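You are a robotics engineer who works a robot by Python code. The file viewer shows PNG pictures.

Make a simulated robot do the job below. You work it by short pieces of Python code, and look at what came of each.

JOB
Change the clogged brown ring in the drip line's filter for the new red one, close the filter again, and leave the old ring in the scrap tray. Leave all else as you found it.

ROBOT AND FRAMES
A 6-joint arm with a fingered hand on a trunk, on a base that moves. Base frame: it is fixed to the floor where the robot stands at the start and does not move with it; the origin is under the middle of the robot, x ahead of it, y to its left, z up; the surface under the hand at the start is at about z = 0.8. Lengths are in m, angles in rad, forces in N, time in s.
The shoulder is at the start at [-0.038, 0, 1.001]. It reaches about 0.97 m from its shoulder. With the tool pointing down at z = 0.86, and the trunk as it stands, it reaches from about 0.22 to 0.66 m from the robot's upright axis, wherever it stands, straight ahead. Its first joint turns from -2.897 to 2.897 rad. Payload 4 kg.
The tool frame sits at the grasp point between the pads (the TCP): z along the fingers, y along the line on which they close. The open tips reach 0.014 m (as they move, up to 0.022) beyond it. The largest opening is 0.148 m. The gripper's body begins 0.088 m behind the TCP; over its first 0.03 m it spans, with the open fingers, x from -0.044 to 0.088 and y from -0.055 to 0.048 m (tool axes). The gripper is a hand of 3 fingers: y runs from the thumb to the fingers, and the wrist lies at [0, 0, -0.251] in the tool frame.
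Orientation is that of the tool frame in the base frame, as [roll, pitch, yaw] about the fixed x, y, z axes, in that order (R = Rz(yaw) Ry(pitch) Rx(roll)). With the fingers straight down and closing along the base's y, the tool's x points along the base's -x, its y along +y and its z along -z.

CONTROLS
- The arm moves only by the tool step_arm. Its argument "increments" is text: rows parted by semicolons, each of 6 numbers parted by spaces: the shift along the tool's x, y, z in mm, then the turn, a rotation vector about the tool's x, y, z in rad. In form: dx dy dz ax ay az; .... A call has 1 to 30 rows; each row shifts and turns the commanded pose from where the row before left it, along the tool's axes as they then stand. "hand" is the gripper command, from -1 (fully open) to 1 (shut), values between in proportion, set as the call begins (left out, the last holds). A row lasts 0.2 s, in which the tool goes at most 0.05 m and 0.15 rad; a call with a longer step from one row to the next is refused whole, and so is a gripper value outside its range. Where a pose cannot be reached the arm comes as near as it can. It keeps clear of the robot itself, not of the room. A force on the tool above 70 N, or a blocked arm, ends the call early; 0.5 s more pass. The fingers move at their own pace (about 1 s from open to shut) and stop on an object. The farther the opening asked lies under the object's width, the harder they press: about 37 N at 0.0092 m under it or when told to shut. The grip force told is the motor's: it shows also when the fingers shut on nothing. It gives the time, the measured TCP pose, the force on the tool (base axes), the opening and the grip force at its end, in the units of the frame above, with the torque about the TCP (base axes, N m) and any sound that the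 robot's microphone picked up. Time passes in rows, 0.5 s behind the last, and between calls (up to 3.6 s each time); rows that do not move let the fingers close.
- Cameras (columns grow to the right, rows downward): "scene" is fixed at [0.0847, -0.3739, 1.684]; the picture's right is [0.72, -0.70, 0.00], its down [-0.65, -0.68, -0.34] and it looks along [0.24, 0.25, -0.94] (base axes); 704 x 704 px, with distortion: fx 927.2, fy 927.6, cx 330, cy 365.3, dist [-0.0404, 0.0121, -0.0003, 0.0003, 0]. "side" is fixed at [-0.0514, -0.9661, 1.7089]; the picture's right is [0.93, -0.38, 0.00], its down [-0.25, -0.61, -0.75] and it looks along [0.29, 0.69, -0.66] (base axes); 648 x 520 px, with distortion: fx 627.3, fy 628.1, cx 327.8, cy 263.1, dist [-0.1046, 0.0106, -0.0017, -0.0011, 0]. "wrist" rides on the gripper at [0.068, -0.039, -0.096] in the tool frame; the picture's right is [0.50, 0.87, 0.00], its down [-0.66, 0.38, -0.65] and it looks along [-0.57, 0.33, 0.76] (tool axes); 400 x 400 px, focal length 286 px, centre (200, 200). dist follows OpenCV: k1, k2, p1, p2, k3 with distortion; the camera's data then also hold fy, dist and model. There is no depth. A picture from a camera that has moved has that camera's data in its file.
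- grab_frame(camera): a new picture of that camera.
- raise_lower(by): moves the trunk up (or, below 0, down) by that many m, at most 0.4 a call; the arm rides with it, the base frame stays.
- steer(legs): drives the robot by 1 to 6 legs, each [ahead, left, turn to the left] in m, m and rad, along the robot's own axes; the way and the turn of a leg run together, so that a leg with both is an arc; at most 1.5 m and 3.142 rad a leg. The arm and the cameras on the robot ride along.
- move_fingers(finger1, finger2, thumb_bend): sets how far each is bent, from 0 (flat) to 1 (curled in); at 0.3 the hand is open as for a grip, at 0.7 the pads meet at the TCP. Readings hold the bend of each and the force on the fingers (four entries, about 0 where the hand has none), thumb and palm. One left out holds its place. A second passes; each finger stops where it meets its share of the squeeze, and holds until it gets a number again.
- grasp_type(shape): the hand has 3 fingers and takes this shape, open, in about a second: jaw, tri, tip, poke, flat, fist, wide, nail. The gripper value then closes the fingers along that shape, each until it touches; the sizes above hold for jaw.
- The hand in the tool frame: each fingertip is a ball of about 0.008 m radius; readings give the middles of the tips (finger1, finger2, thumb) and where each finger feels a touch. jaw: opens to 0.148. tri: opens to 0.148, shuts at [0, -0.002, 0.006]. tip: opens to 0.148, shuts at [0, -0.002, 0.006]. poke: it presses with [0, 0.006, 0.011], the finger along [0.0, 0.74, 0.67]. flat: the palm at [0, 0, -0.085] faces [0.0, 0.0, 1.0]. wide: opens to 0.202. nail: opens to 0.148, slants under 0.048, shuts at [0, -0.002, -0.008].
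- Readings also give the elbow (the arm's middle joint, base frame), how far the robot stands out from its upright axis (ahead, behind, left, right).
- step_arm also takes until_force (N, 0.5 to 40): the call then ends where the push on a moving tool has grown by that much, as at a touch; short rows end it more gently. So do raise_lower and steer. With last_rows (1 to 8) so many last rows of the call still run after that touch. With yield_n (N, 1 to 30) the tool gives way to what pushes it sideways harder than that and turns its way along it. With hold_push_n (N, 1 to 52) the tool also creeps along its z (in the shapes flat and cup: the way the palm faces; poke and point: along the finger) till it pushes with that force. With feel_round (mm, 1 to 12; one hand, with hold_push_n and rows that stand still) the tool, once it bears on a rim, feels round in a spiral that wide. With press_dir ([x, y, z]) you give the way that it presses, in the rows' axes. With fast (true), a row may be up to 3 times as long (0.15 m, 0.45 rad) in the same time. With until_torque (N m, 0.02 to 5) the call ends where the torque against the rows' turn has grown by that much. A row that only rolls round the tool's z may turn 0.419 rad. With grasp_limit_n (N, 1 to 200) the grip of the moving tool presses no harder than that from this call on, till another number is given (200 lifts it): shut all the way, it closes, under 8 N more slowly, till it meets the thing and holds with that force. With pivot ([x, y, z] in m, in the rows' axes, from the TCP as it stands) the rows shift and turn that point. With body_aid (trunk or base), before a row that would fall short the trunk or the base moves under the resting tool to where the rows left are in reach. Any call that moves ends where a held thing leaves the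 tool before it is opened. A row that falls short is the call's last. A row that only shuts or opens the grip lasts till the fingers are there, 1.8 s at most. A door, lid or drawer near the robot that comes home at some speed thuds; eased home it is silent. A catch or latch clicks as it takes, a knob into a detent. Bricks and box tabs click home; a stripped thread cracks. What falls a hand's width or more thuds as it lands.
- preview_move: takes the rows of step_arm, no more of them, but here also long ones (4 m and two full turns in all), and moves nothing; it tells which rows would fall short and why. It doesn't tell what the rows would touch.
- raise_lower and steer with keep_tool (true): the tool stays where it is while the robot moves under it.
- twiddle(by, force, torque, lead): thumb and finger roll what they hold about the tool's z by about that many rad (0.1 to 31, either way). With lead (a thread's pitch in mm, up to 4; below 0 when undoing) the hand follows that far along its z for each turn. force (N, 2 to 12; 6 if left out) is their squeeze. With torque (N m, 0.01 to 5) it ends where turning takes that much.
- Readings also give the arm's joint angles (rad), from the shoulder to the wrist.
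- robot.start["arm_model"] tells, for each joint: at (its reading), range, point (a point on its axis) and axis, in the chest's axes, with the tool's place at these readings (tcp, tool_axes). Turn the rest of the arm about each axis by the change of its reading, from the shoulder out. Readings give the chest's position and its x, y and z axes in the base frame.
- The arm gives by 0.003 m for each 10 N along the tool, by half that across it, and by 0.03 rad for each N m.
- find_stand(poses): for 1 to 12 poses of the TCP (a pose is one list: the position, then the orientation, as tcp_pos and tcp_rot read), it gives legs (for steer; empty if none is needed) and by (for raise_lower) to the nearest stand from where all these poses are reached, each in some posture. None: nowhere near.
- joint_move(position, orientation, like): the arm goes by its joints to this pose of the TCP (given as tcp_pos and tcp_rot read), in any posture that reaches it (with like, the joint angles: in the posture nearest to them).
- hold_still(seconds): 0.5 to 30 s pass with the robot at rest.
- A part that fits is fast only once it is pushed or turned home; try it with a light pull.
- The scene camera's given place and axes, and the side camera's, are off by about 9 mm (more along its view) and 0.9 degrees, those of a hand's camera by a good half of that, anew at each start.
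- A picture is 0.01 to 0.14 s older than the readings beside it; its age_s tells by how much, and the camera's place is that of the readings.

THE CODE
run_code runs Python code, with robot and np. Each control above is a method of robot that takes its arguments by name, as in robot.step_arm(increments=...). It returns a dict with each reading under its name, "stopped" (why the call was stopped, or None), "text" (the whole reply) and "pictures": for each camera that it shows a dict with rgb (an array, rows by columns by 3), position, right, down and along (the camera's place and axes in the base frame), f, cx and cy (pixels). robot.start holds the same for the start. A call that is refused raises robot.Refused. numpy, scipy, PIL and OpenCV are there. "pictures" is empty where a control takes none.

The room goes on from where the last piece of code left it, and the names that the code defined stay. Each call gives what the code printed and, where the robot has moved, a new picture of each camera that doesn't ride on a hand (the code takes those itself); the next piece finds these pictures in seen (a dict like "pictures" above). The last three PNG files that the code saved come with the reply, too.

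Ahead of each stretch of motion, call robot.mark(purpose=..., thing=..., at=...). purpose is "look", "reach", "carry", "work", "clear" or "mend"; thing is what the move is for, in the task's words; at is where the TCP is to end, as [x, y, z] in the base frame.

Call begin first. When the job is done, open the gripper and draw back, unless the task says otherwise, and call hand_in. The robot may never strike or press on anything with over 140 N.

Request:
begin()

```text
The code runs in /workdir/runs/start0.
time_s: 0.0
tcp_pos: [0.3297, -0.1041, 1.0558]
tcp_rot: [-3.141, 0.0, 3.141]
wrist_force: [-0.9, -0.3, -0.5]
wrist_torque: [0.01, 0.01, 0.02]
finger_gap: 0.1478
grasp_force: 0.0
shape: jaw
bend: [0.3, 0.3, 0.3]
finger forces: [0.0, 0.1, 0.0, 0.0, 0.0, 0.1]
fingertips: [[0.0699, 0.041, 0.0061], [-0.0713, 0.0408, 0.0067], [0.0002, -0.0824, 0.0055]]
joint angles: [0.335, -0.182, 0.0, 1.871, 0.068, 1.267, -1.92]
elbow: [0.0107, 0.0101, 1.3766]
trunk travel left (down, up): [-0.15, 0.167]
robot x, y, heading: [0.0008, -0.0012, 0.003]
stands out: [0.412, 0.316, 0.347, 0.26]
chest position: [-0.0669, 0.0002, 1.0068]
chest axes: [[0.9806, 0.0, -0.196], [0.0, 1.0, 0.0], [0.196, 0.0, 0.9806]]
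at 0 s; pictures: scene, side
```

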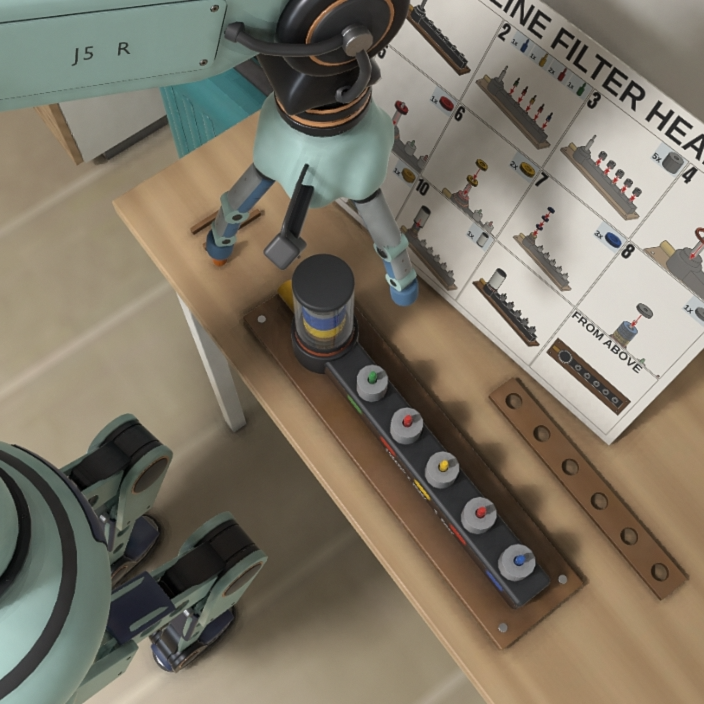

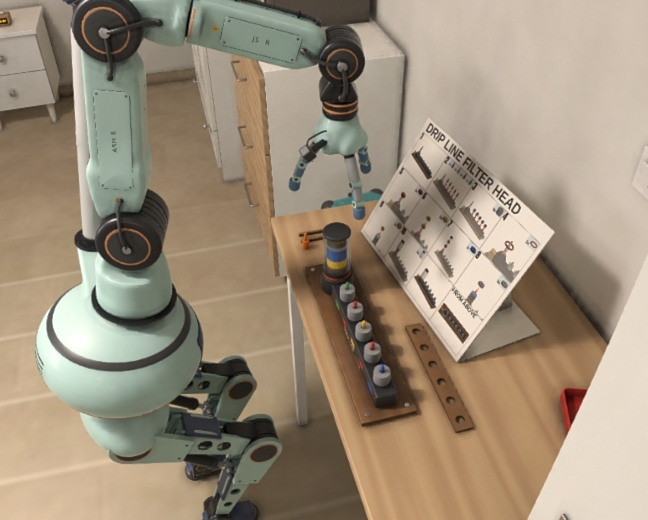

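```python
from PIL import Image
import cv2, os
print(robot.start.keys())
print(robot.start['arm_model'])
P={}
for c in ['scene','side','wrist']:
    r=robot.grab_frame(camera=c)
    P[c]=r['pictures'][c]
    print(c,{k:v for k,v in P[c].items() if k!='rgb'})
def save(img,name,box=None,s=1):
    if isinstance(img,dict): img=img['rgb']
    im=Image.fromarray(np.asarray(img).astype(np.uint8))
    if box: im=im.crop(box)
    if s!=1: im=im.resize((int(im.width*s),int(im.height*s)),Image.BICUBIC)
    im.save(name)
save(P['scene'],'a.png',(370,0,704,450),3)
save(P['side'],'b.png',(270,100,600,450),3.5)
save(P['wrist'],'c.png',None,2.5)
```

```text
dict_keys(['stopped', 'text', 'time_s', 'tcp_pos', 'tcp_rot', 'wrist_force', 'wrist_torque', 'finger_gap', 'grasp_force', 'shape', 'bend', 'finger forces', 'fingertips', 'joint angles', 'elbow', 'trunk travel left (down, up)', 'robot x, y, heading', 'stands out', 'chest position', 'chest axes', 'pictures', 'arm_model'])
{'at': [0.33441, -0.18099, 0.0, 1.87029, 0.06737, 1.26641, -1.91951], 'range': [[-2.86234, 2.86234], [-1.46608, 2.05949], [0.0, 0.0], [0.03491, 2.56563], [-2.86234, 2.86234], [-2.00713, 2.00713], [-3.00197, 3.00197]], 'point': [[0.03, 0.0, -0.1675], [0.03, 0.0, 0.0], [0.0109, 0.0066, 0.1105], [0.0017, 0.0098, 0.3751], [0.1097, -0.0277, 0.3998], [0.3301, -0.1043, 0.372], [0.3438, -0.1043, 0.3034]], 'axis': [[0.0, 0.0, -1.0], [0.3282, 0.9446, 0.0], [0.0, 0.0, 0.0], [0.3282, 0.9446, 0.0], [0.938, -0.3259, -0.1182], [0.335, 0.9399, 0.0669], [0.196, -0.0001, -0.9806]], 'slides': [False, False, False, False, False, False, False], 'tcp': [0.3792, -0.1043, 0.1262], 'tool_axes': [[-0.9806, -0.0001, -0.196], [-0.0001, 1.0, -0.0001], [0.196, -0.0001, -0.9806]]}
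scene {'position': array([ 0.0847, -0.3739,  1.684 ]), 'right': array([ 0.7189, -0.6951,  0.    ]), 'down': array([-0.6529, -0.6753, -0.343 ]), 'along': array([ 0.2384,  0.2466, -0.9393]), 'f': 927.2, 'cx': 330.0, 'cy': 365.3, 'fy': 927.6, 'dist': array([-0.0404,  0.0121, -0.0003,  0.0003,  0.    ]), 'model': 'radial', 'age_s': 0.113}
side {'position': array([-0.0514, -0.9661,  1.7089]), 'right': array([ 0.925 , -0.3799,  0.    ]), 'down': array([-0.2508, -0.6108, -0.751 ]), 'along': array([ 0.2853,  0.6947, -0.6603]), 'f': 627.3, 'cx': 327.8, 'cy': 263.1, 'fy': 628.1, 'dist': array([-0.1046,  0.0106, -0.0017, -0.0011,  0.    ]), 'model': 'radial', 'age_s': 0.107}
wrist {'position': array([ 0.2617, -0.1435,  1.153 ]), 'right': array([-4.991e-01,  8.666e-01,  1.000e-04]), 'down': array([0.6559, 0.3777, 0.6535]), 'along': array([ 0.5663,  0.3262, -0.757 ]), 'f': 286.0, 'cx': 200.0, 'cy': 200.0, 'age_s': 0.116}
at 0 s; pictures: a.png, b.png, c.png
```

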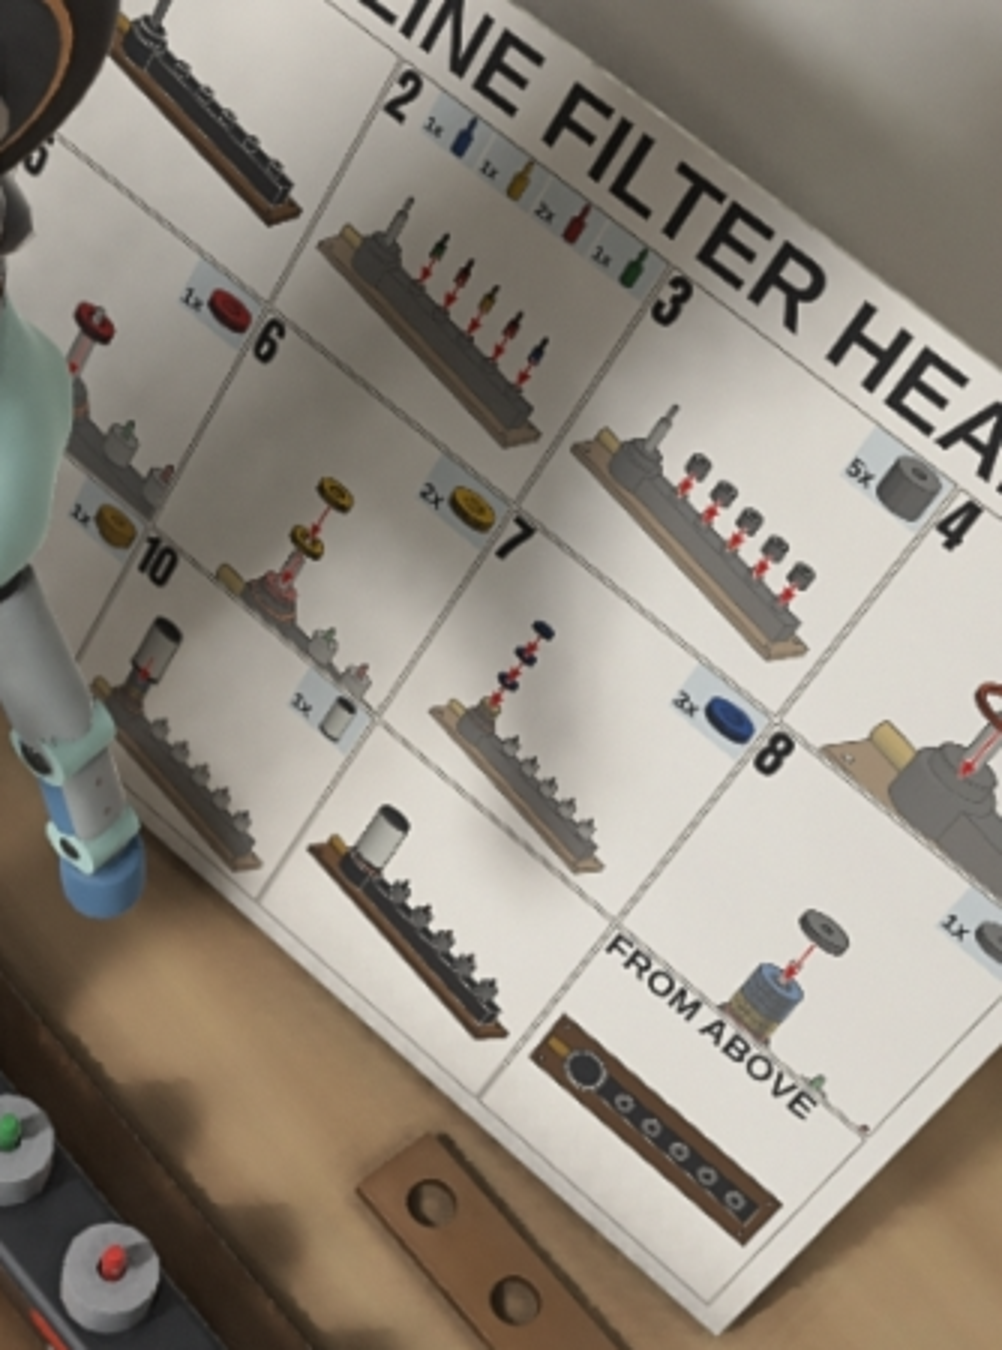

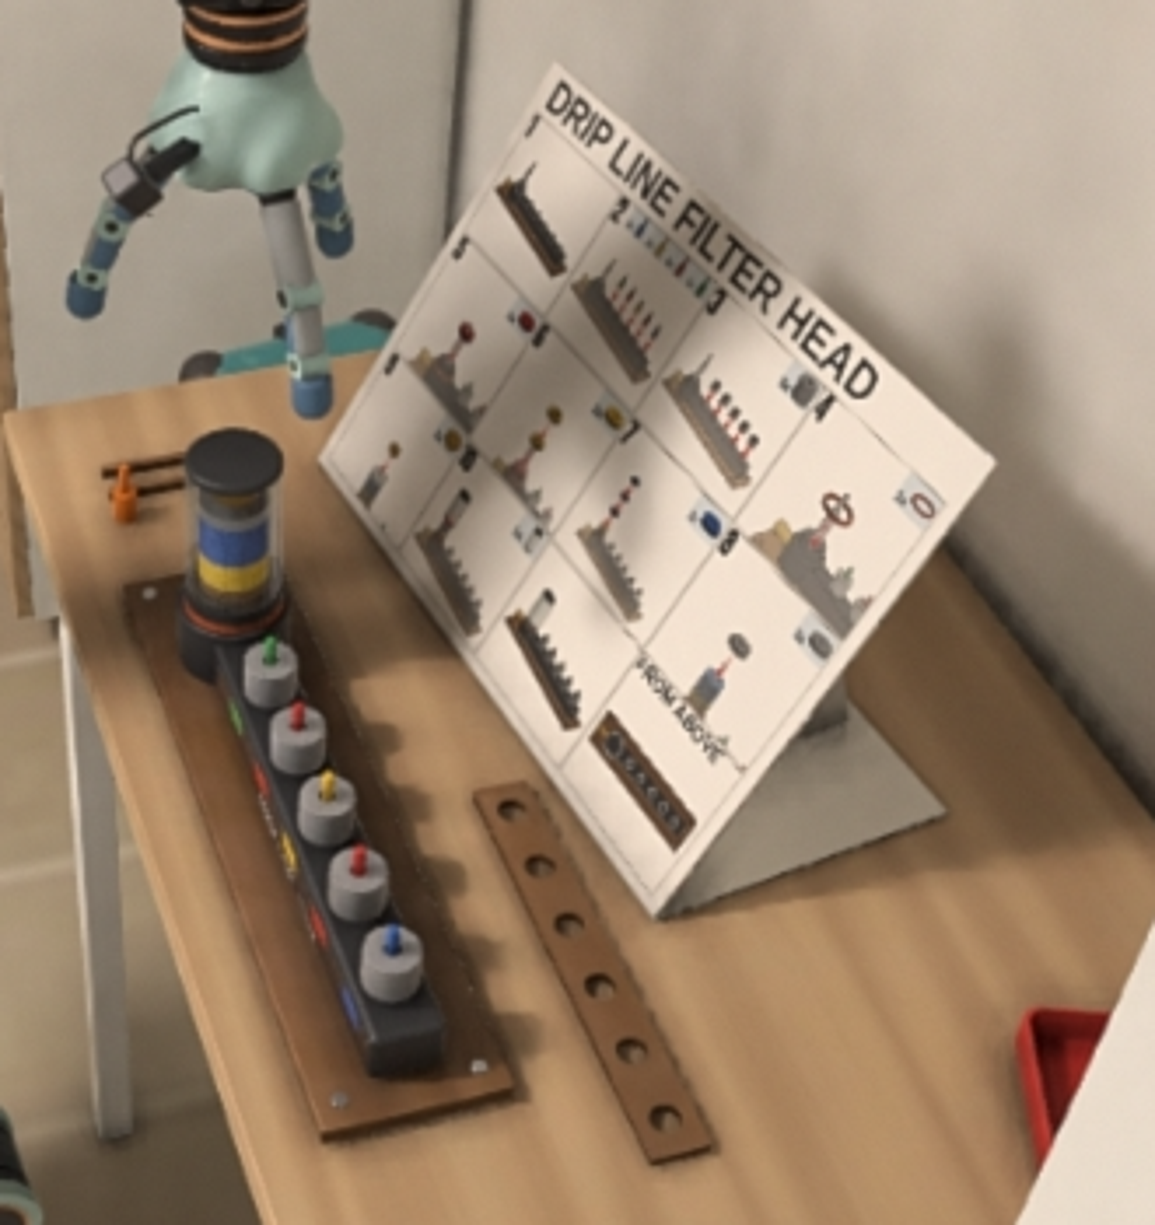

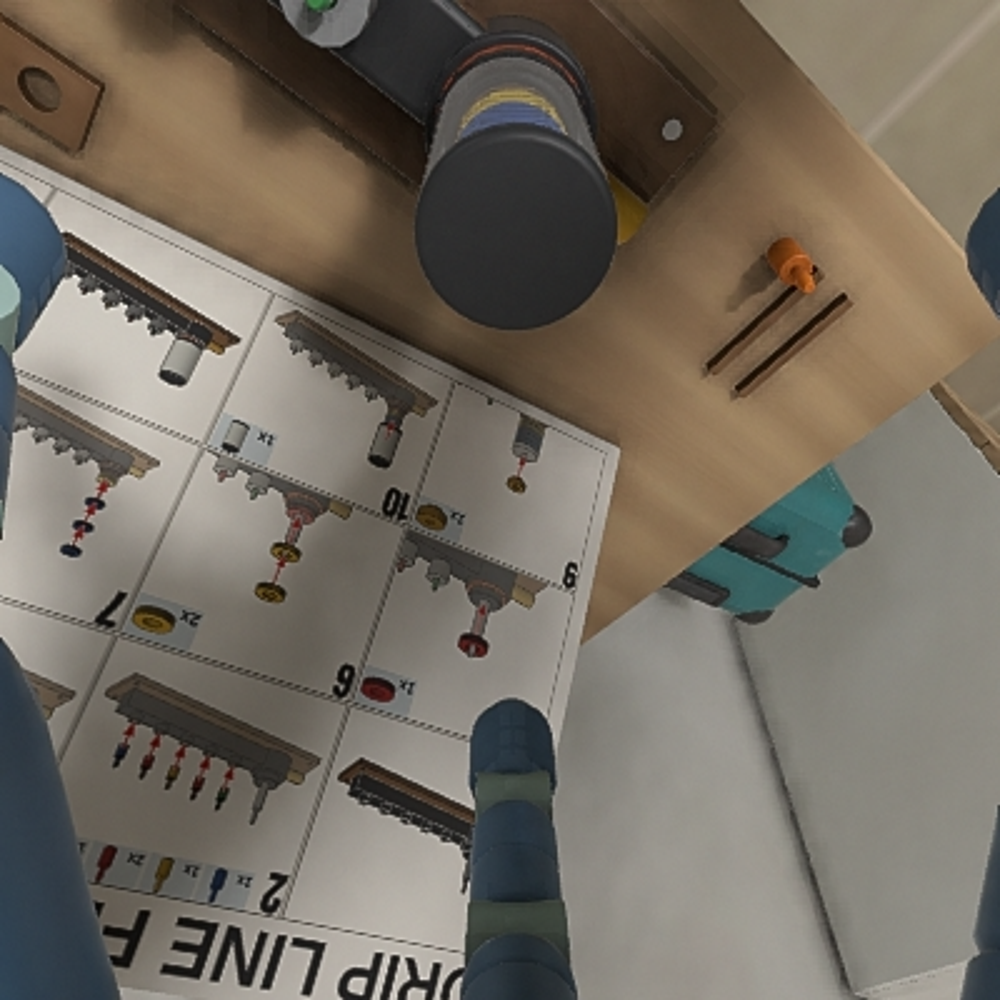

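```python
save(P['scene'],'a.png',(170,170,430,430),4)
save(P['side'],'b.png',(400,250,648,520),4)
save(P['side'],'c.png',(280,200,400,320),8)
```

```text
at 0 s; pictures: a.png, b.png, c.png
```

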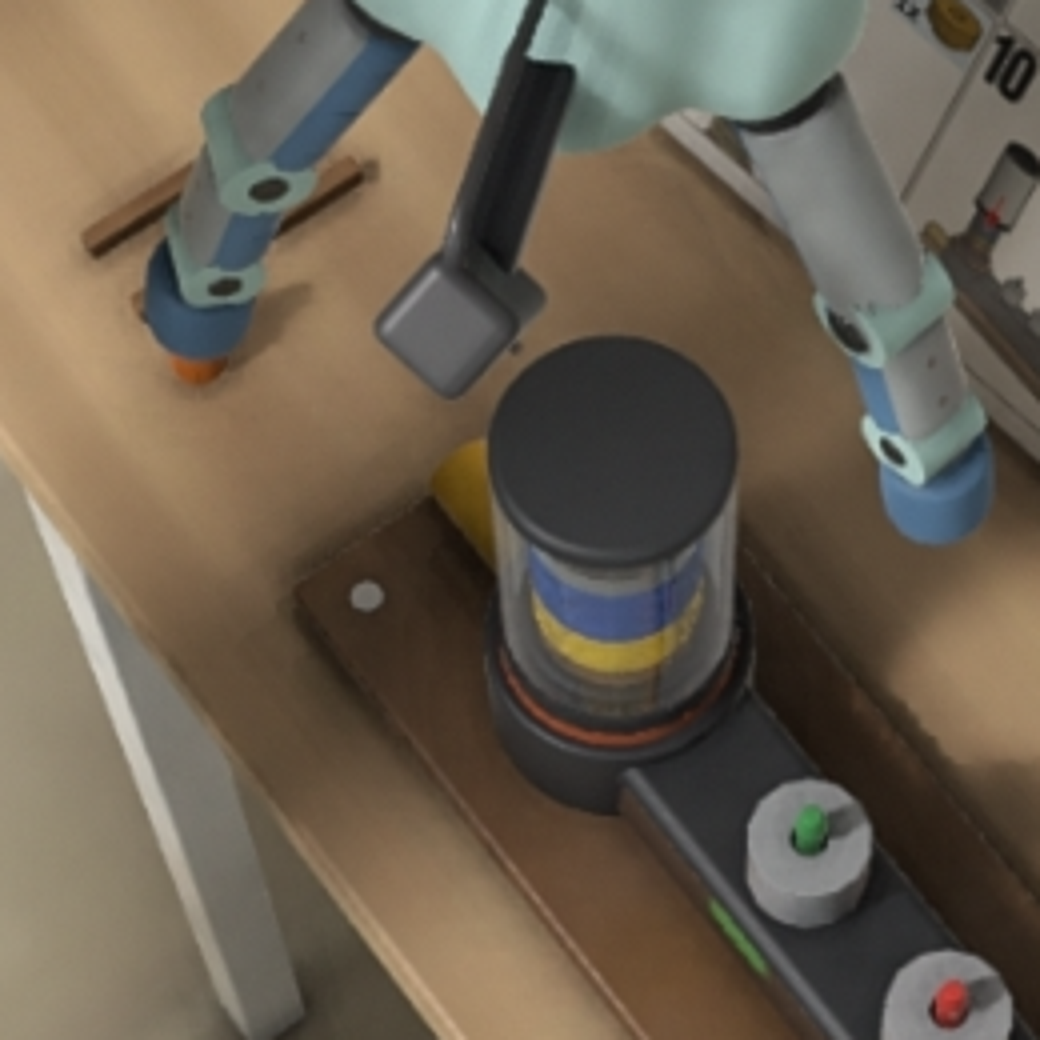

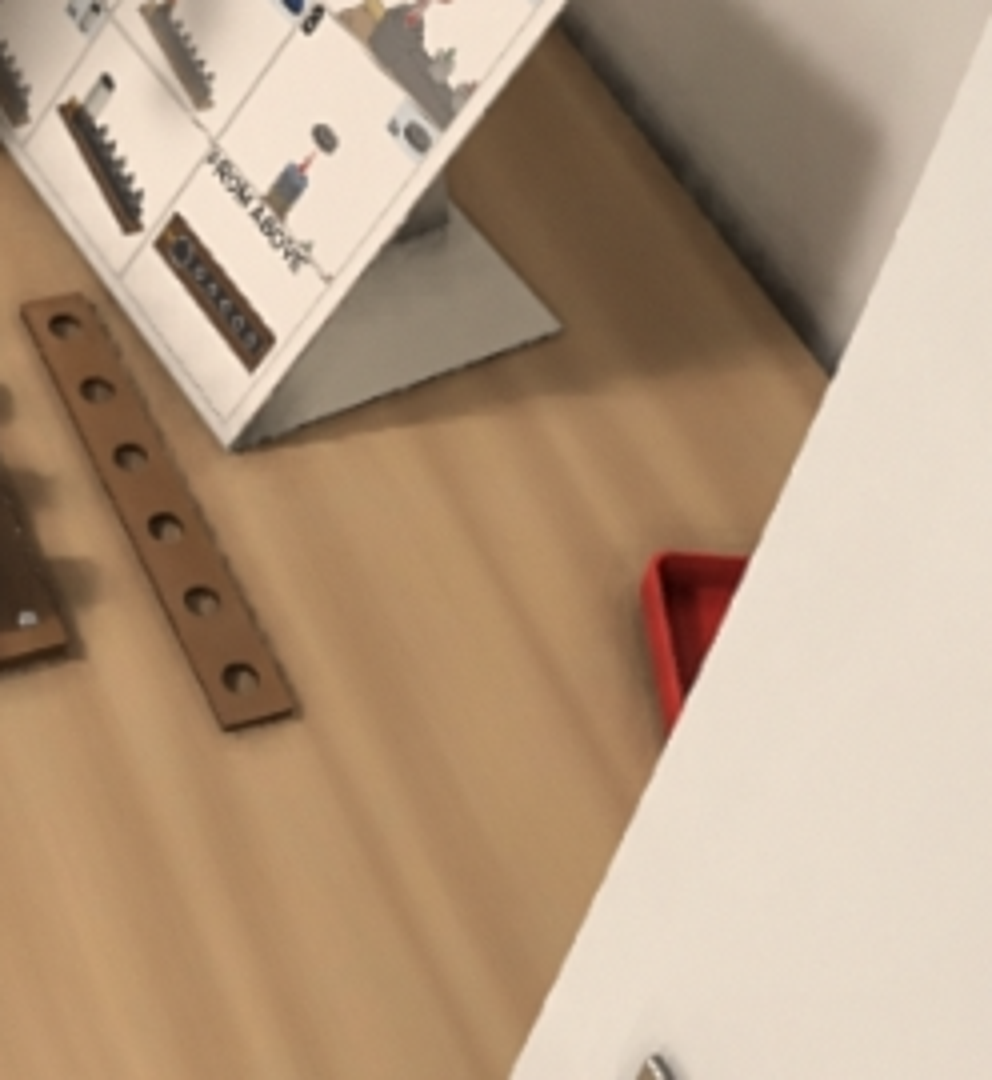

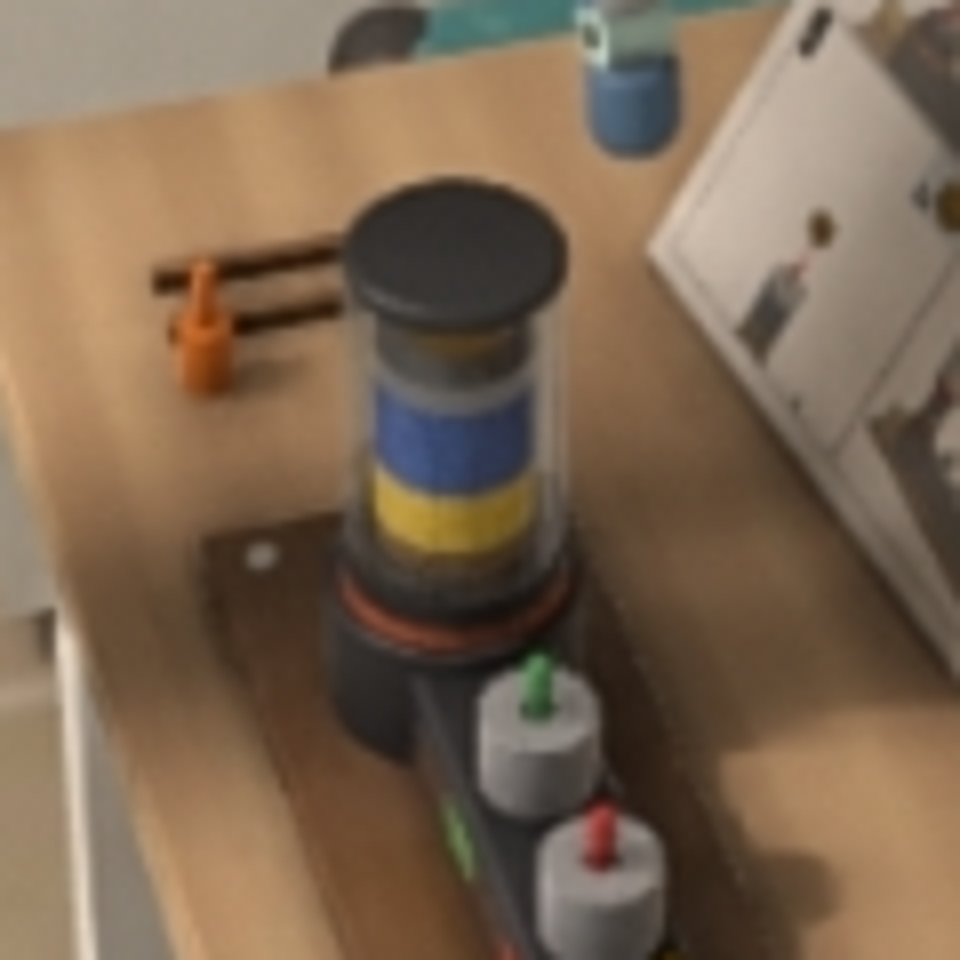

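```python
from scipy.spatial.transform import Rotation as Rot
from scipy.optimize import least_squares
def Kd(c):
    K=np.array([[c['f'],0,c['cx']],[0,c.get('fy',c['f']),c['cy']],[0,0,1.]])
    return K,np.array(c.get('dist',np.zeros(5)),float)
def Rc(c):
    M=np.array([c['right'],c['down'],c['along']],float)
    u,s,vt=np.linalg.svd(M); return u@vt
def proj(c,X):
    X=np.atleast_2d(np.array(X,float)); K,d=Kd(c)
    Y=(X-c['position'])@Rc(c).T
    x=Y[:,0]/Y[:,2]; y=Y[:,1]/Y[:,2]; r2=x*x+y*y
    k=1+d[0]*r2+d[1]*r2**2+d[4]*r2**3
    xd=x*k+2*d[2]*x*y+d[3]*(r2+2*x*x); yd=y*k+d[2]*(r2+2*y*y)+2*d[3]*x*y
    return np.stack([K[0,0]*xd+K[0,2],K[1,1]*yd+K[1,2]],1)
def ray(c,uv):
    K,d=Kd(c)
    p=cv2.undistortPoints(np.array(uv,float).reshape(1,1,2),K,d).ravel()
    v=Rc(c).T@np.array([p[0],p[1],1]); return v/np.linalg.norm(v)
def onz(c,uv,z):
    v=ray(c,uv); o=np.array(c['position']); return o+v*(z-o[2])/v[2]
def tri(obs):
    A=np.zeros((3,3)); b=np.zeros(3)
    for c,uv in obs:
        v=ray(c,uv); M=np.eye(3)-np.outer(v,v); A+=M; b+=M@np.array(c['position'])
    X=np.linalg.solve(A,b)
    return X,[np.round(proj(c,X)[0]-uv,1) for c,uv in obs]
def ortho(c,z,x0,x1,y0,y1,res=0.001):
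    xs=np.arange(x1,x0,-res); ys=np.arange(y1,y0,-res)
    Xg,Yg=np.meshgrid(xs,ys,indexing='ij')
    uv=proj(c,np.stack([Xg.ravel(),Yg.ravel(),np.full(Xg.size,z)],1)).astype(np.float32)
    return cv2.remap(np.ascontiguousarray(c['rgb']),uv[:,0].reshape(Xg.shape),uv[:,1].reshape(Xg.shape),cv2.INTER_CUBIC)
np.set_printoptions(precision=4,suppress=True,linewidth=160)
S,D,W=P['scene'],P['side'],P['wrist']
print('bowl top',tri([(S,(170+613/4,170+447/4)),(D,(280+456/8,200+250/8)),(W,(516/2.5,228/2.5))]))
print('bowl top',tri([(S,(170+613/4,170+447/4)),(D,(280+456/8,200+250/8))]))
print('screw',tri([(S,(170+367/4,170+597/4)),(D,(280+261/8,200+555/8)),(W,(672/2.5,130/2.5))]))
print('screw',tri([(S,(170+367/4,170+597/4)),(D,(280+261/8,200+555/8))]))
print('screw2',tri([(S,(502.5,628)),(D,(270+339/3.5,100+1101/3.5))]))
print('screw3',tri([(S,(563,579)),(D,(270+480/3.5,100+1066/3.5))]))
print('hole1',tri([(S,(513,401)),(D,(270+511/3.5,100+811/3.5)),(W,(40/2.5,88/2.5))]))
print('hole6',tri([(S,(660,572)),(D,(270+665/3.5,100+1117/3.5))]))
print('tray corner',onz(D,(400+660/4,250+552/4),0.82))
save(ortho(S,0.8,0.1,0.9,-0.9,0.3),'a.png'); save(ortho(D,0.8,0.1,0.9,-0.9,0.3),'b.png');save(ortho(W,0.8,0.1,0.9,-0.9,0.3),'c.png')
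```

```text
bowl top (array([ 0.316 , -0.1167,  0.9716]), [array([ -7.9, -11. ]), array([-0.1,  1.4]), array([-12.7,  -9. ])])
bowl top (array([ 0.3076, -0.1357,  0.9913]), [array([ 0.3, -0.2]), array([-0.2,  0. ])])
screw (array([ 0.2892, -0.056 ,  0.8351]), [array([ -5.9, -11.2]), array([0.4, 0.9]), array([-6.4, -9.3])])
screw (array([ 0.28  , -0.0773,  0.8584]), [array([ 0.2, -0.1]), array([-0.1,  0. ])])
screw2 (array([ 0.2354, -0.4346,  0.8514]), [array([ 0.5, -0.3]), array([-0.3,  0.1])])
screw3 (array([ 0.3045, -0.4435,  0.8532]), [array([ 0.6, -0.4]), array([-0.4,  0.1])])
hole1 (array([ 0.4118, -0.2852,  0.817 ]), [array([ -7.3, -11.5]), array([0.6, 3.5]), array([-8.9, -5.6])])
hole6 (array([ 0.3727, -0.5006,  0.849 ]), [array([ 0.7, -0.5]), array([-0.5,  0.2])])
tray corner [ 0.5956 -0.503   0.82  ]
at 0 s; pictures: a.png, b.png, c.png
```

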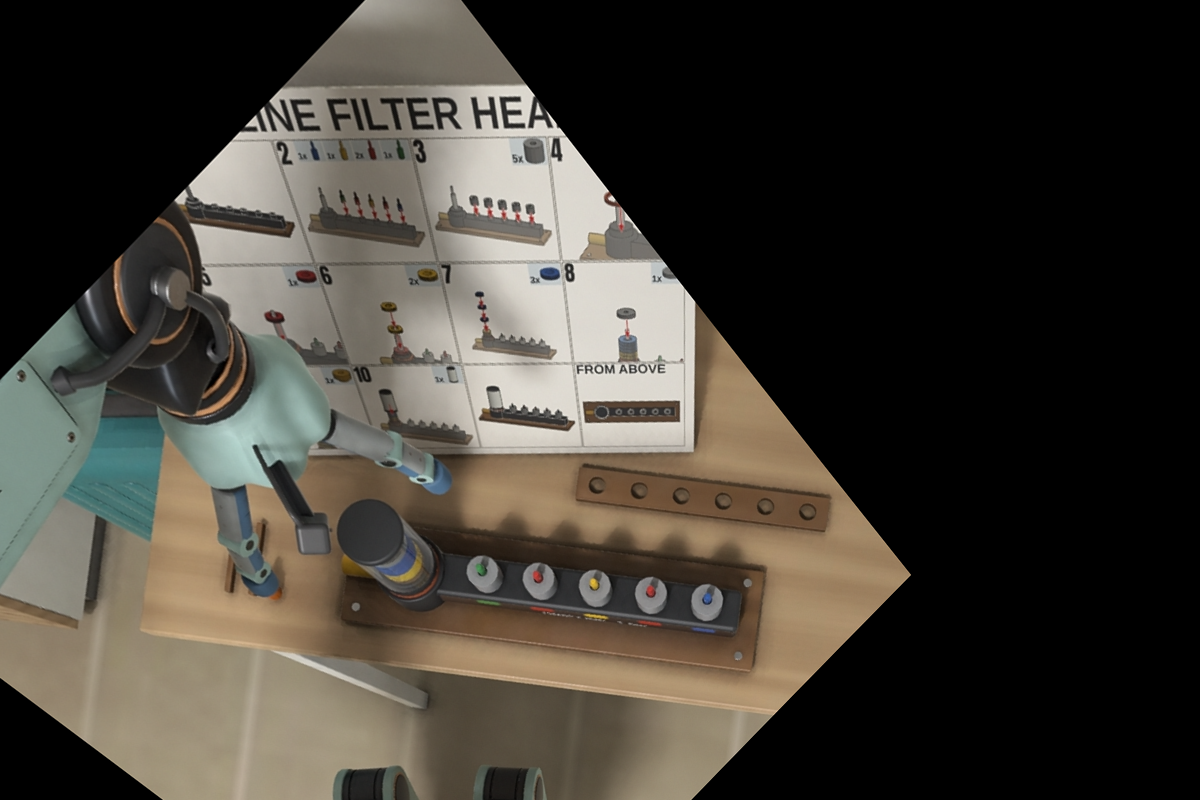

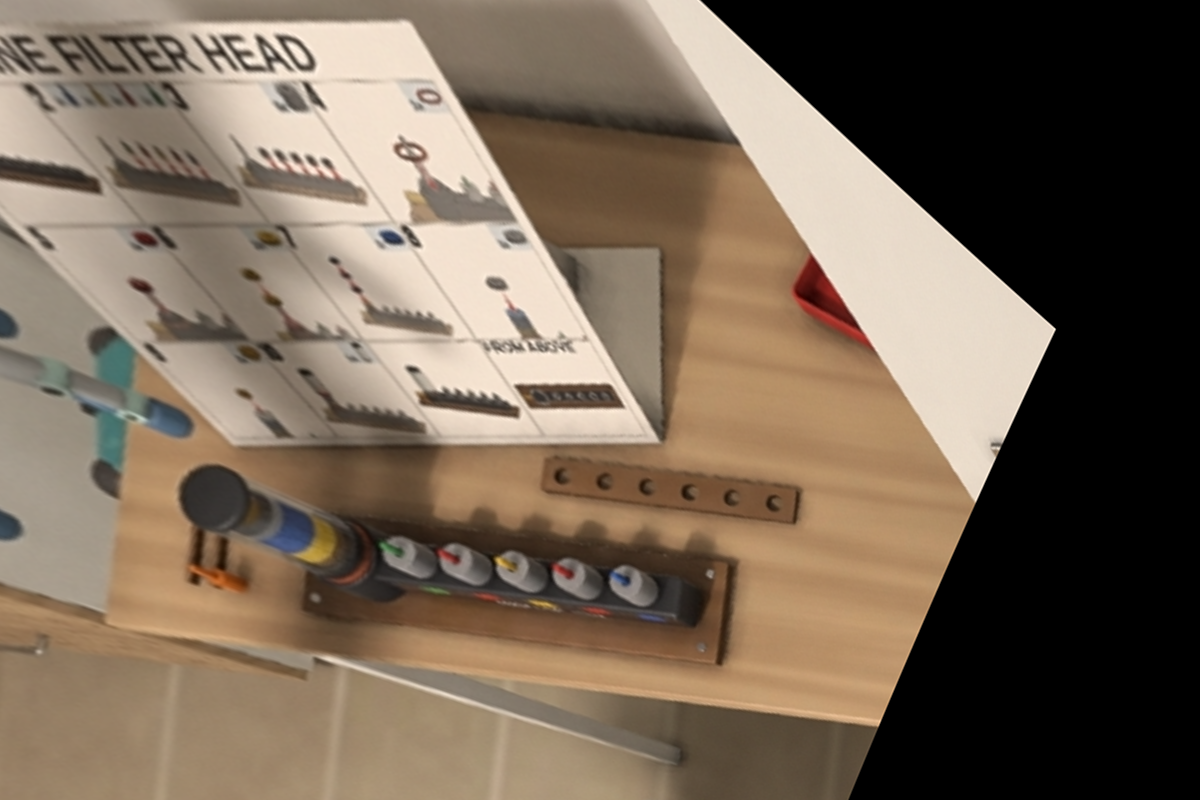

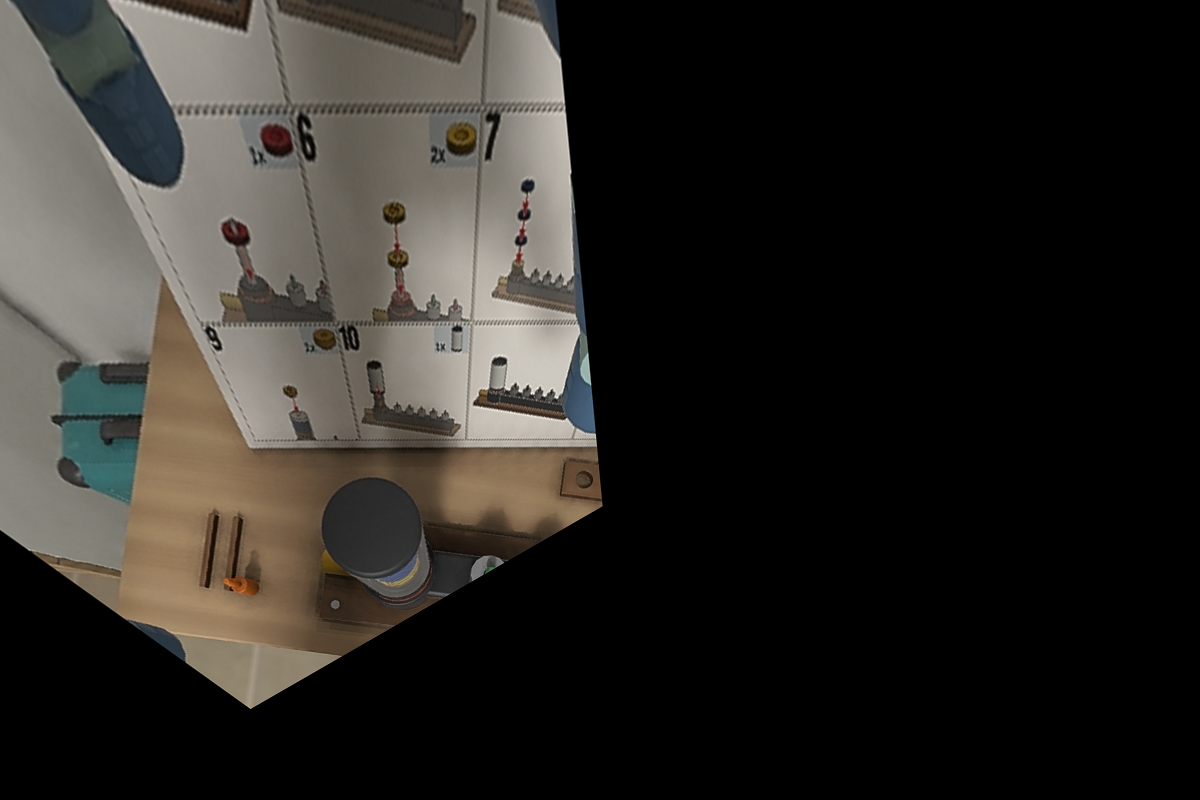

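```python
import pickle, time
R0=np.diag([-1.,1,-1])
def Rpsi(psi): return Rot.from_euler('z',psi).as_matrix()@R0
ST={'r':robot.start,'psi':0.0}
LOG=[]
def pose(r=None):
    r=r or ST['r']; return np.array(r['tcp_pos'],float),Rot.from_euler('xyz',r['tcp_rot']).as_matrix()
def upd(r,show=True):
    ST['r']=r; LOG.append({k:v for k,v in r.items() if k!='pictures'})
    p,R=pose(r); M=R@R0.T; a=np.arctan2(M[1,0],M[0,0])
    est=-1.585-r['joint angles'][6]-r['joint angles'][0]
    ST['psi']=a+2*np.pi*np.round((est-a)/(2*np.pi))
    if show:
        print('t',r['time_s'],'p',p,'psi %.3f'%ST['psi'],'z-axis',R[:,2],'F',r['wrist_force'],'T',r['wrist_torque'],'gap',r['finger_gap'],'grip',r['grasp_force'],'q7',r['joint angles'][6],'stopped',r['stopped'])
        for l in r['text'].split('\n'):
            if not any(l.startswith(k) for k in ['time_s','tcp_','wrist_','finger_gap','grasp_force','shape','joint angles','elbow','trunk travel','robot x','stands out','chest','bend']): print('   ',l)
    return r
def rows_from(poses,p,R):
    out=[]
    for q,Q in poses:
        d=R.T@(q-p)*1000; w=Rot.from_matrix(R.T@Q).as_rotvec()
        out.append(' '.join('%.3f'%x for x in d)+' '+' '.join('%.5f'%x for x in w)); p,R=q,Q
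    return out
def line(p0,psi0,p1,psi1,step=0.04,astep=0.145,n=None):
    p0=np.array(p0,float);p1=np.array(p1,float)
    n=n or max(1,int(np.ceil(max(np.linalg.norm(p1-p0)/step,abs(psi1-psi0)/astep))))
    return [(p0+(p1-p0)*k/n,Rpsi(psi0+(psi1-psi0)*k/n)) for k in range(1,n+1)]
def run(poses,show=True,**kw):
    p,R=pose(); rows=rows_from(poses,p,R)
    assert len(rows)<=30,len(rows)
    return upd(robot.step_arm(increments='; '.join(rows),**kw),show)
def goto(p1,psi1=None,step=0.04,astep=0.145,n=None,**kw):
    p,R=pose(); psi1=ST['psi'] if psi1 is None else psi1
    return run(line(p,ST['psi'],p1,psi1,step,astep,n),**kw)
V=[]
def snap(cams=('wrist','scene','side'),tag=''):
    v={'tag':tag,'r':{k:x for k,x in ST['r'].items() if k!='pictures'},'psi':ST['psi']}
    for c in cams: v[c]=robot.grab_frame(camera=c)['pictures'][c]
    V.append(v); print('view',len(V)-1); return v
V.append({'tag':'start','r':{k:x for k,x in robot.start.items() if k!='pictures'},'psi':0,**P})
p,R=pose()
print(robot.preview_move(increments='; '.join(rows_from(line(p,0,[0.32,-0.115,1.0],-4.6,n=30),p,R)))['text'])
robot.mark(purpose='reach',thing='filter bowl',at=[0.32,-0.115,0.945])
goto([0.325,-0.11,1.04],-1.8)
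v=snap(); save(v['wrist'],'a.png',None,2.5)
```

```text
every row is in reach
fingertips at the last pose, as now bent (base frame): [[0.287, -0.19, 0.993], [0.271, -0.049, 0.993], [0.401, -0.106, 0.993]]
t 3.2 p [ 0.325  -0.1104  1.0395] psi -1.801 z-axis [-0.002  -0.0016 -1.    ] F [0.2, -0.4, 0.3] T [-0.03, 0.01, -0.03] gap 0.1478 grip 0.0 q7 -0.141 stopped None
    finger forces: [0.0, 0.1, 0.0, 0.1, 0.0, 0.0]
    fingertips: [[0.0699, 0.041, 0.0061], [-0.0713, 0.0408, 0.0067], [0.0002, -0.0824, 0.0055]]
    joints allow a turn about the tool's z of: [3.142, -2.793]
view 1
at 3 s; pictures: scene, side, a.png
```

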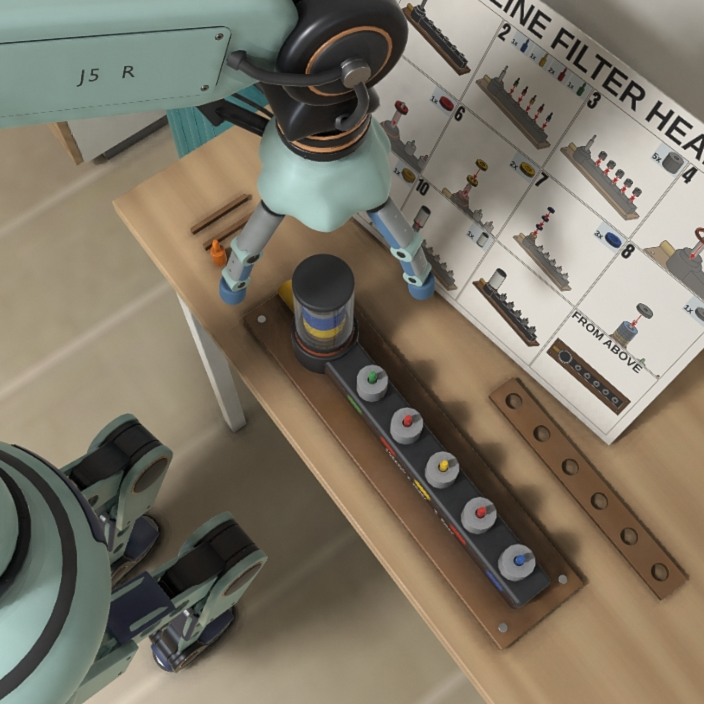

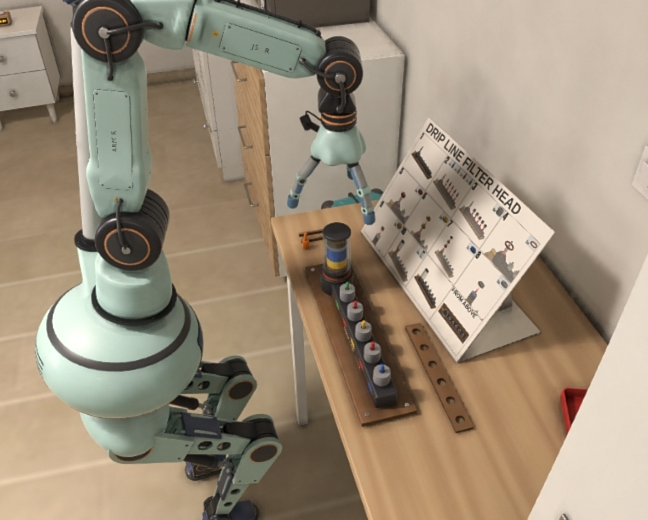

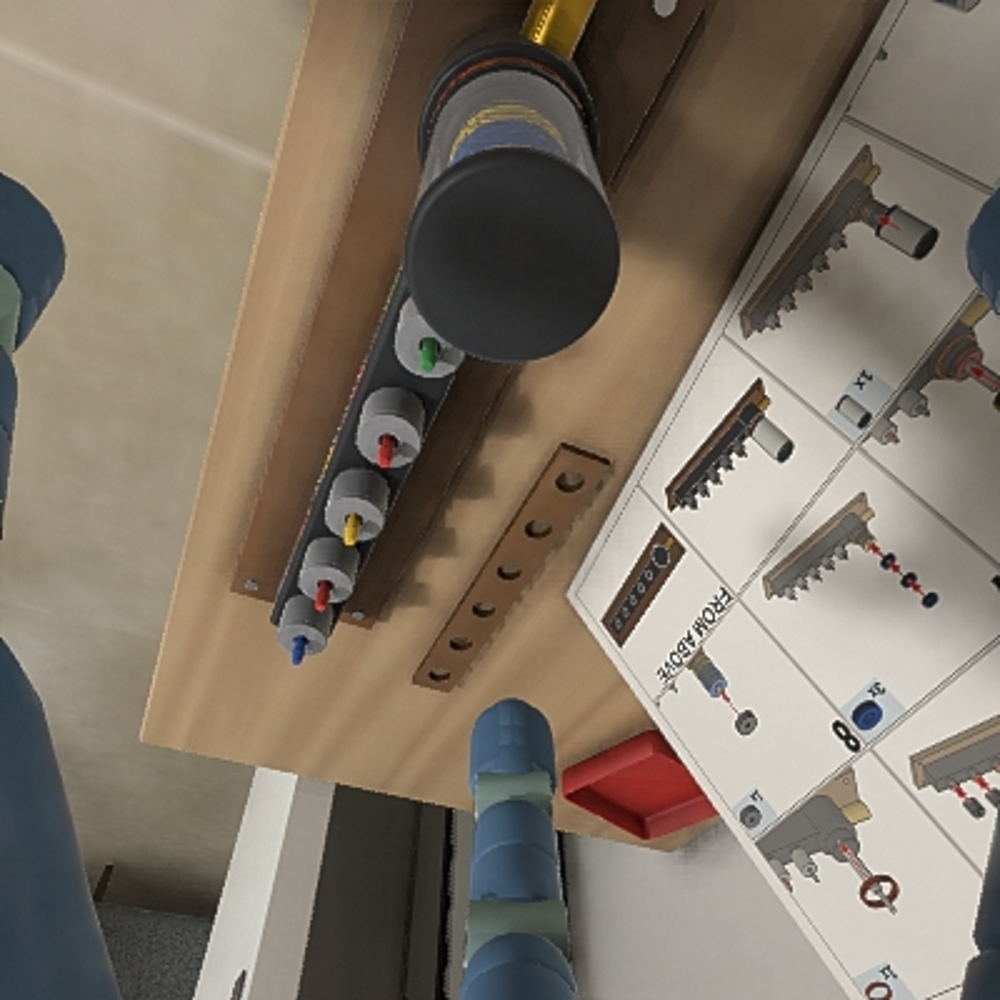

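```python
v=V[1]
save(v['wrist'],'a.png',(160,240,320,360),7)
save(v['scene'],'b.png',(150,150,400,400),4)
save(v['side'],'c.png',(260,170,420,330),6)
```

```text
at 3 s; pictures: a.png, b.png, c.png
```

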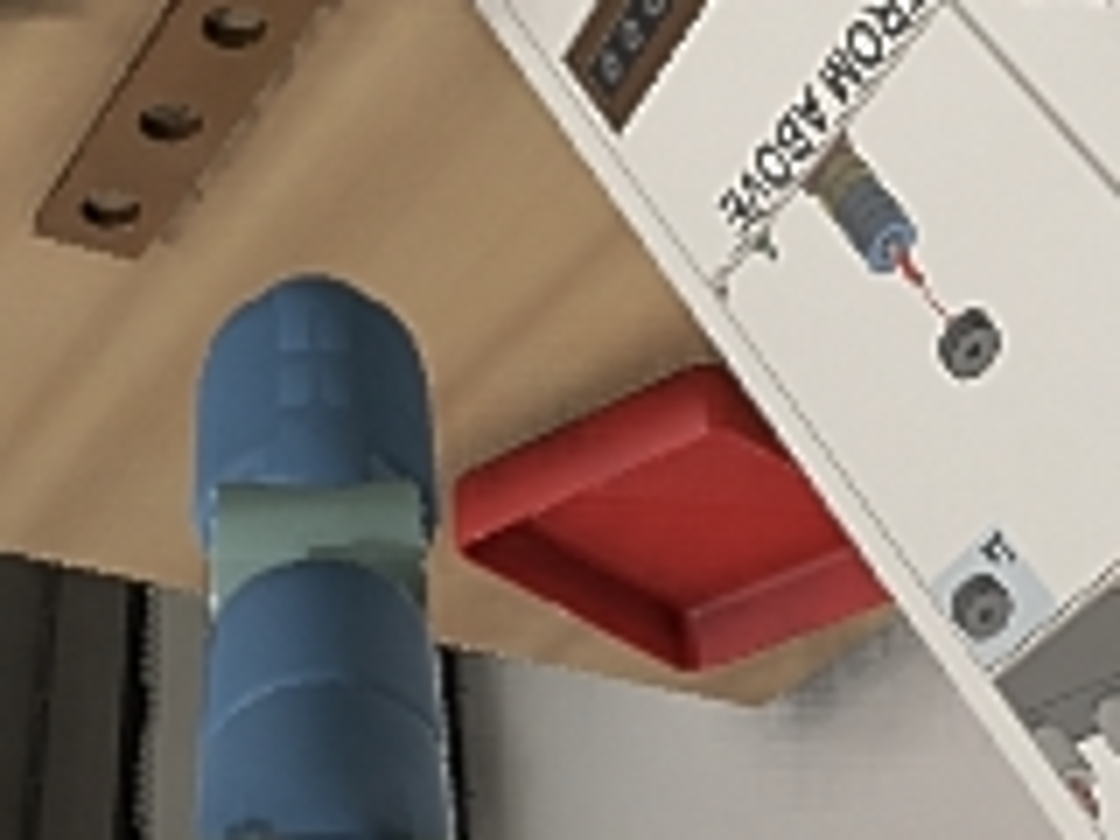

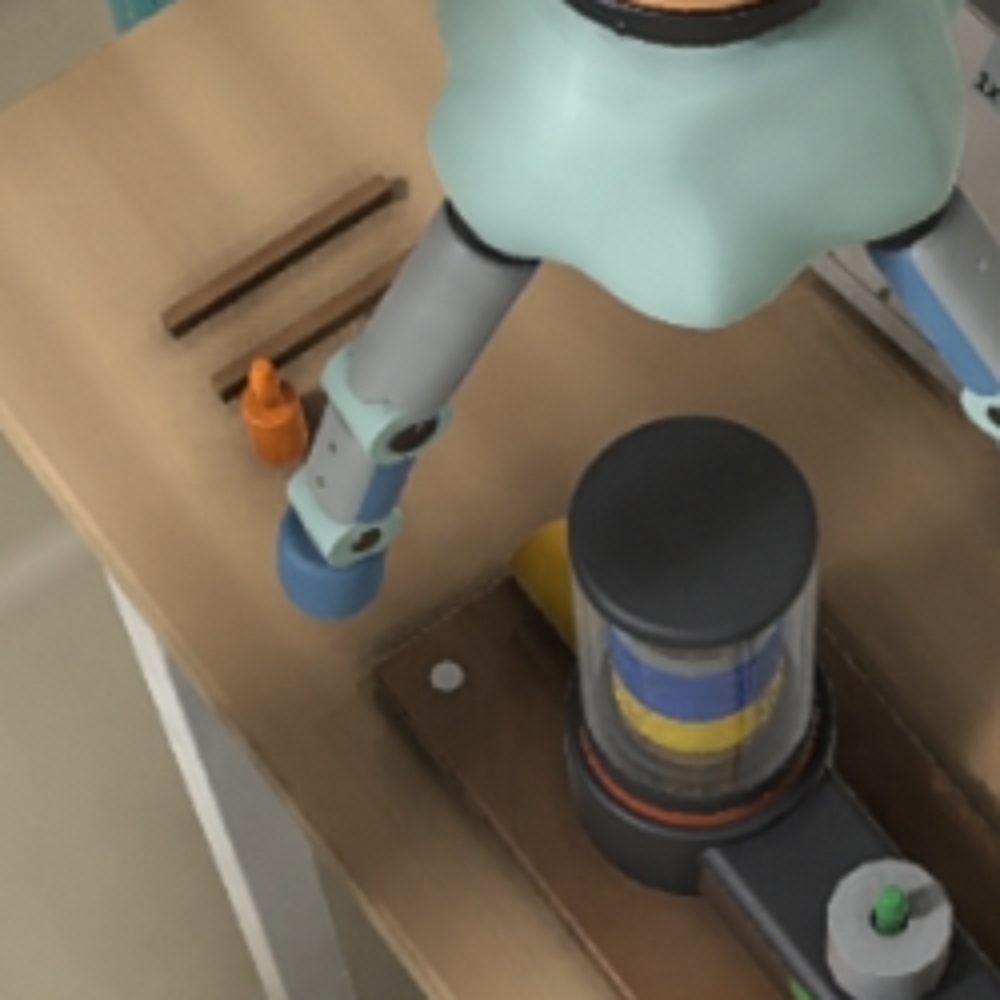

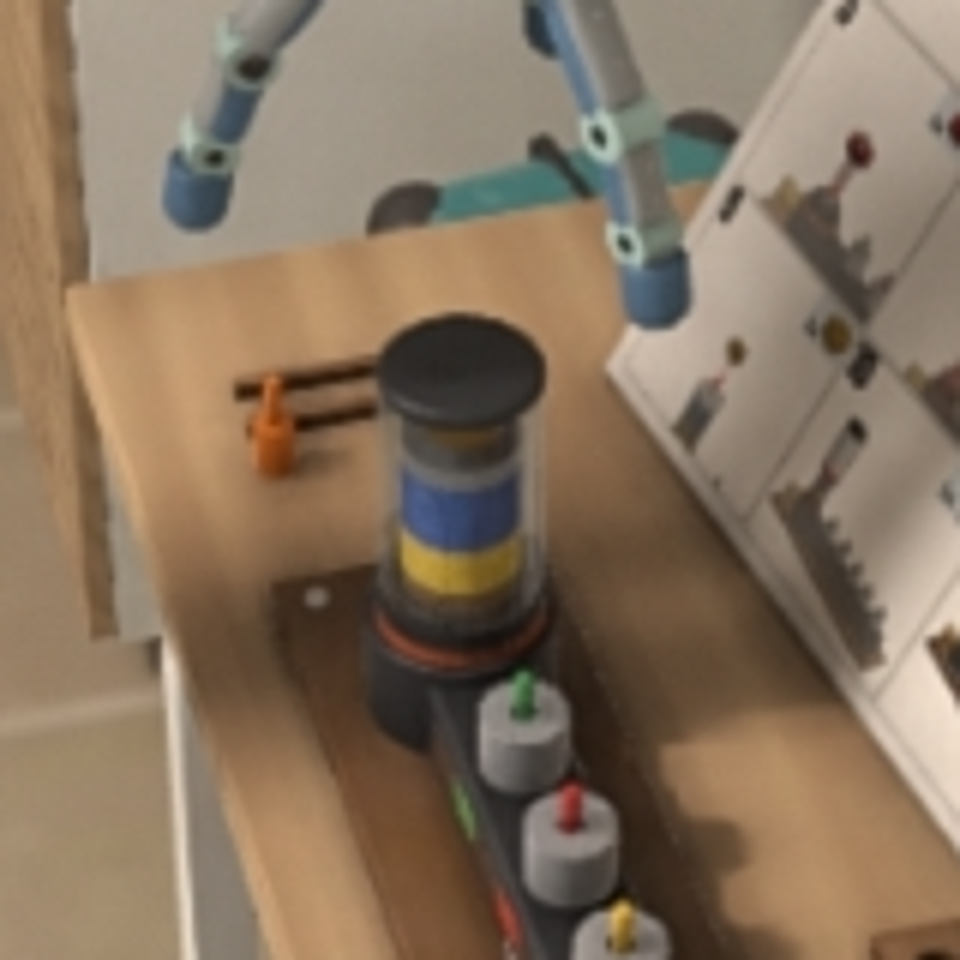

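```python
goto([0.324,-0.111,1.033],-2.25)
v=snap(); save(v['wrist'],'a.png',None,2.5)
```

```text
t 4.5 p [ 0.323  -0.1106  1.034 ] psi -2.252 z-axis [ 0.0049  0.0051 -1.    ] F [0.1, -0.2, -1.5] T [-0.04, 0.01, 0.0] gap 0.1478 grip 0.0 q7 0.298 stopped None
    finger forces: [0.0, 0.0, 0.0, 0.0, 0.0, 0.0]
    fingertips: [[0.0699, 0.041, 0.0061], [-0.0713, 0.0408, 0.0067], [0.0002, -0.0824, 0.0055]]
    joints allow a turn about the tool's z of: [2.618, -3.316]
view 2
at 4 s; pictures: scene, side, a.png
```

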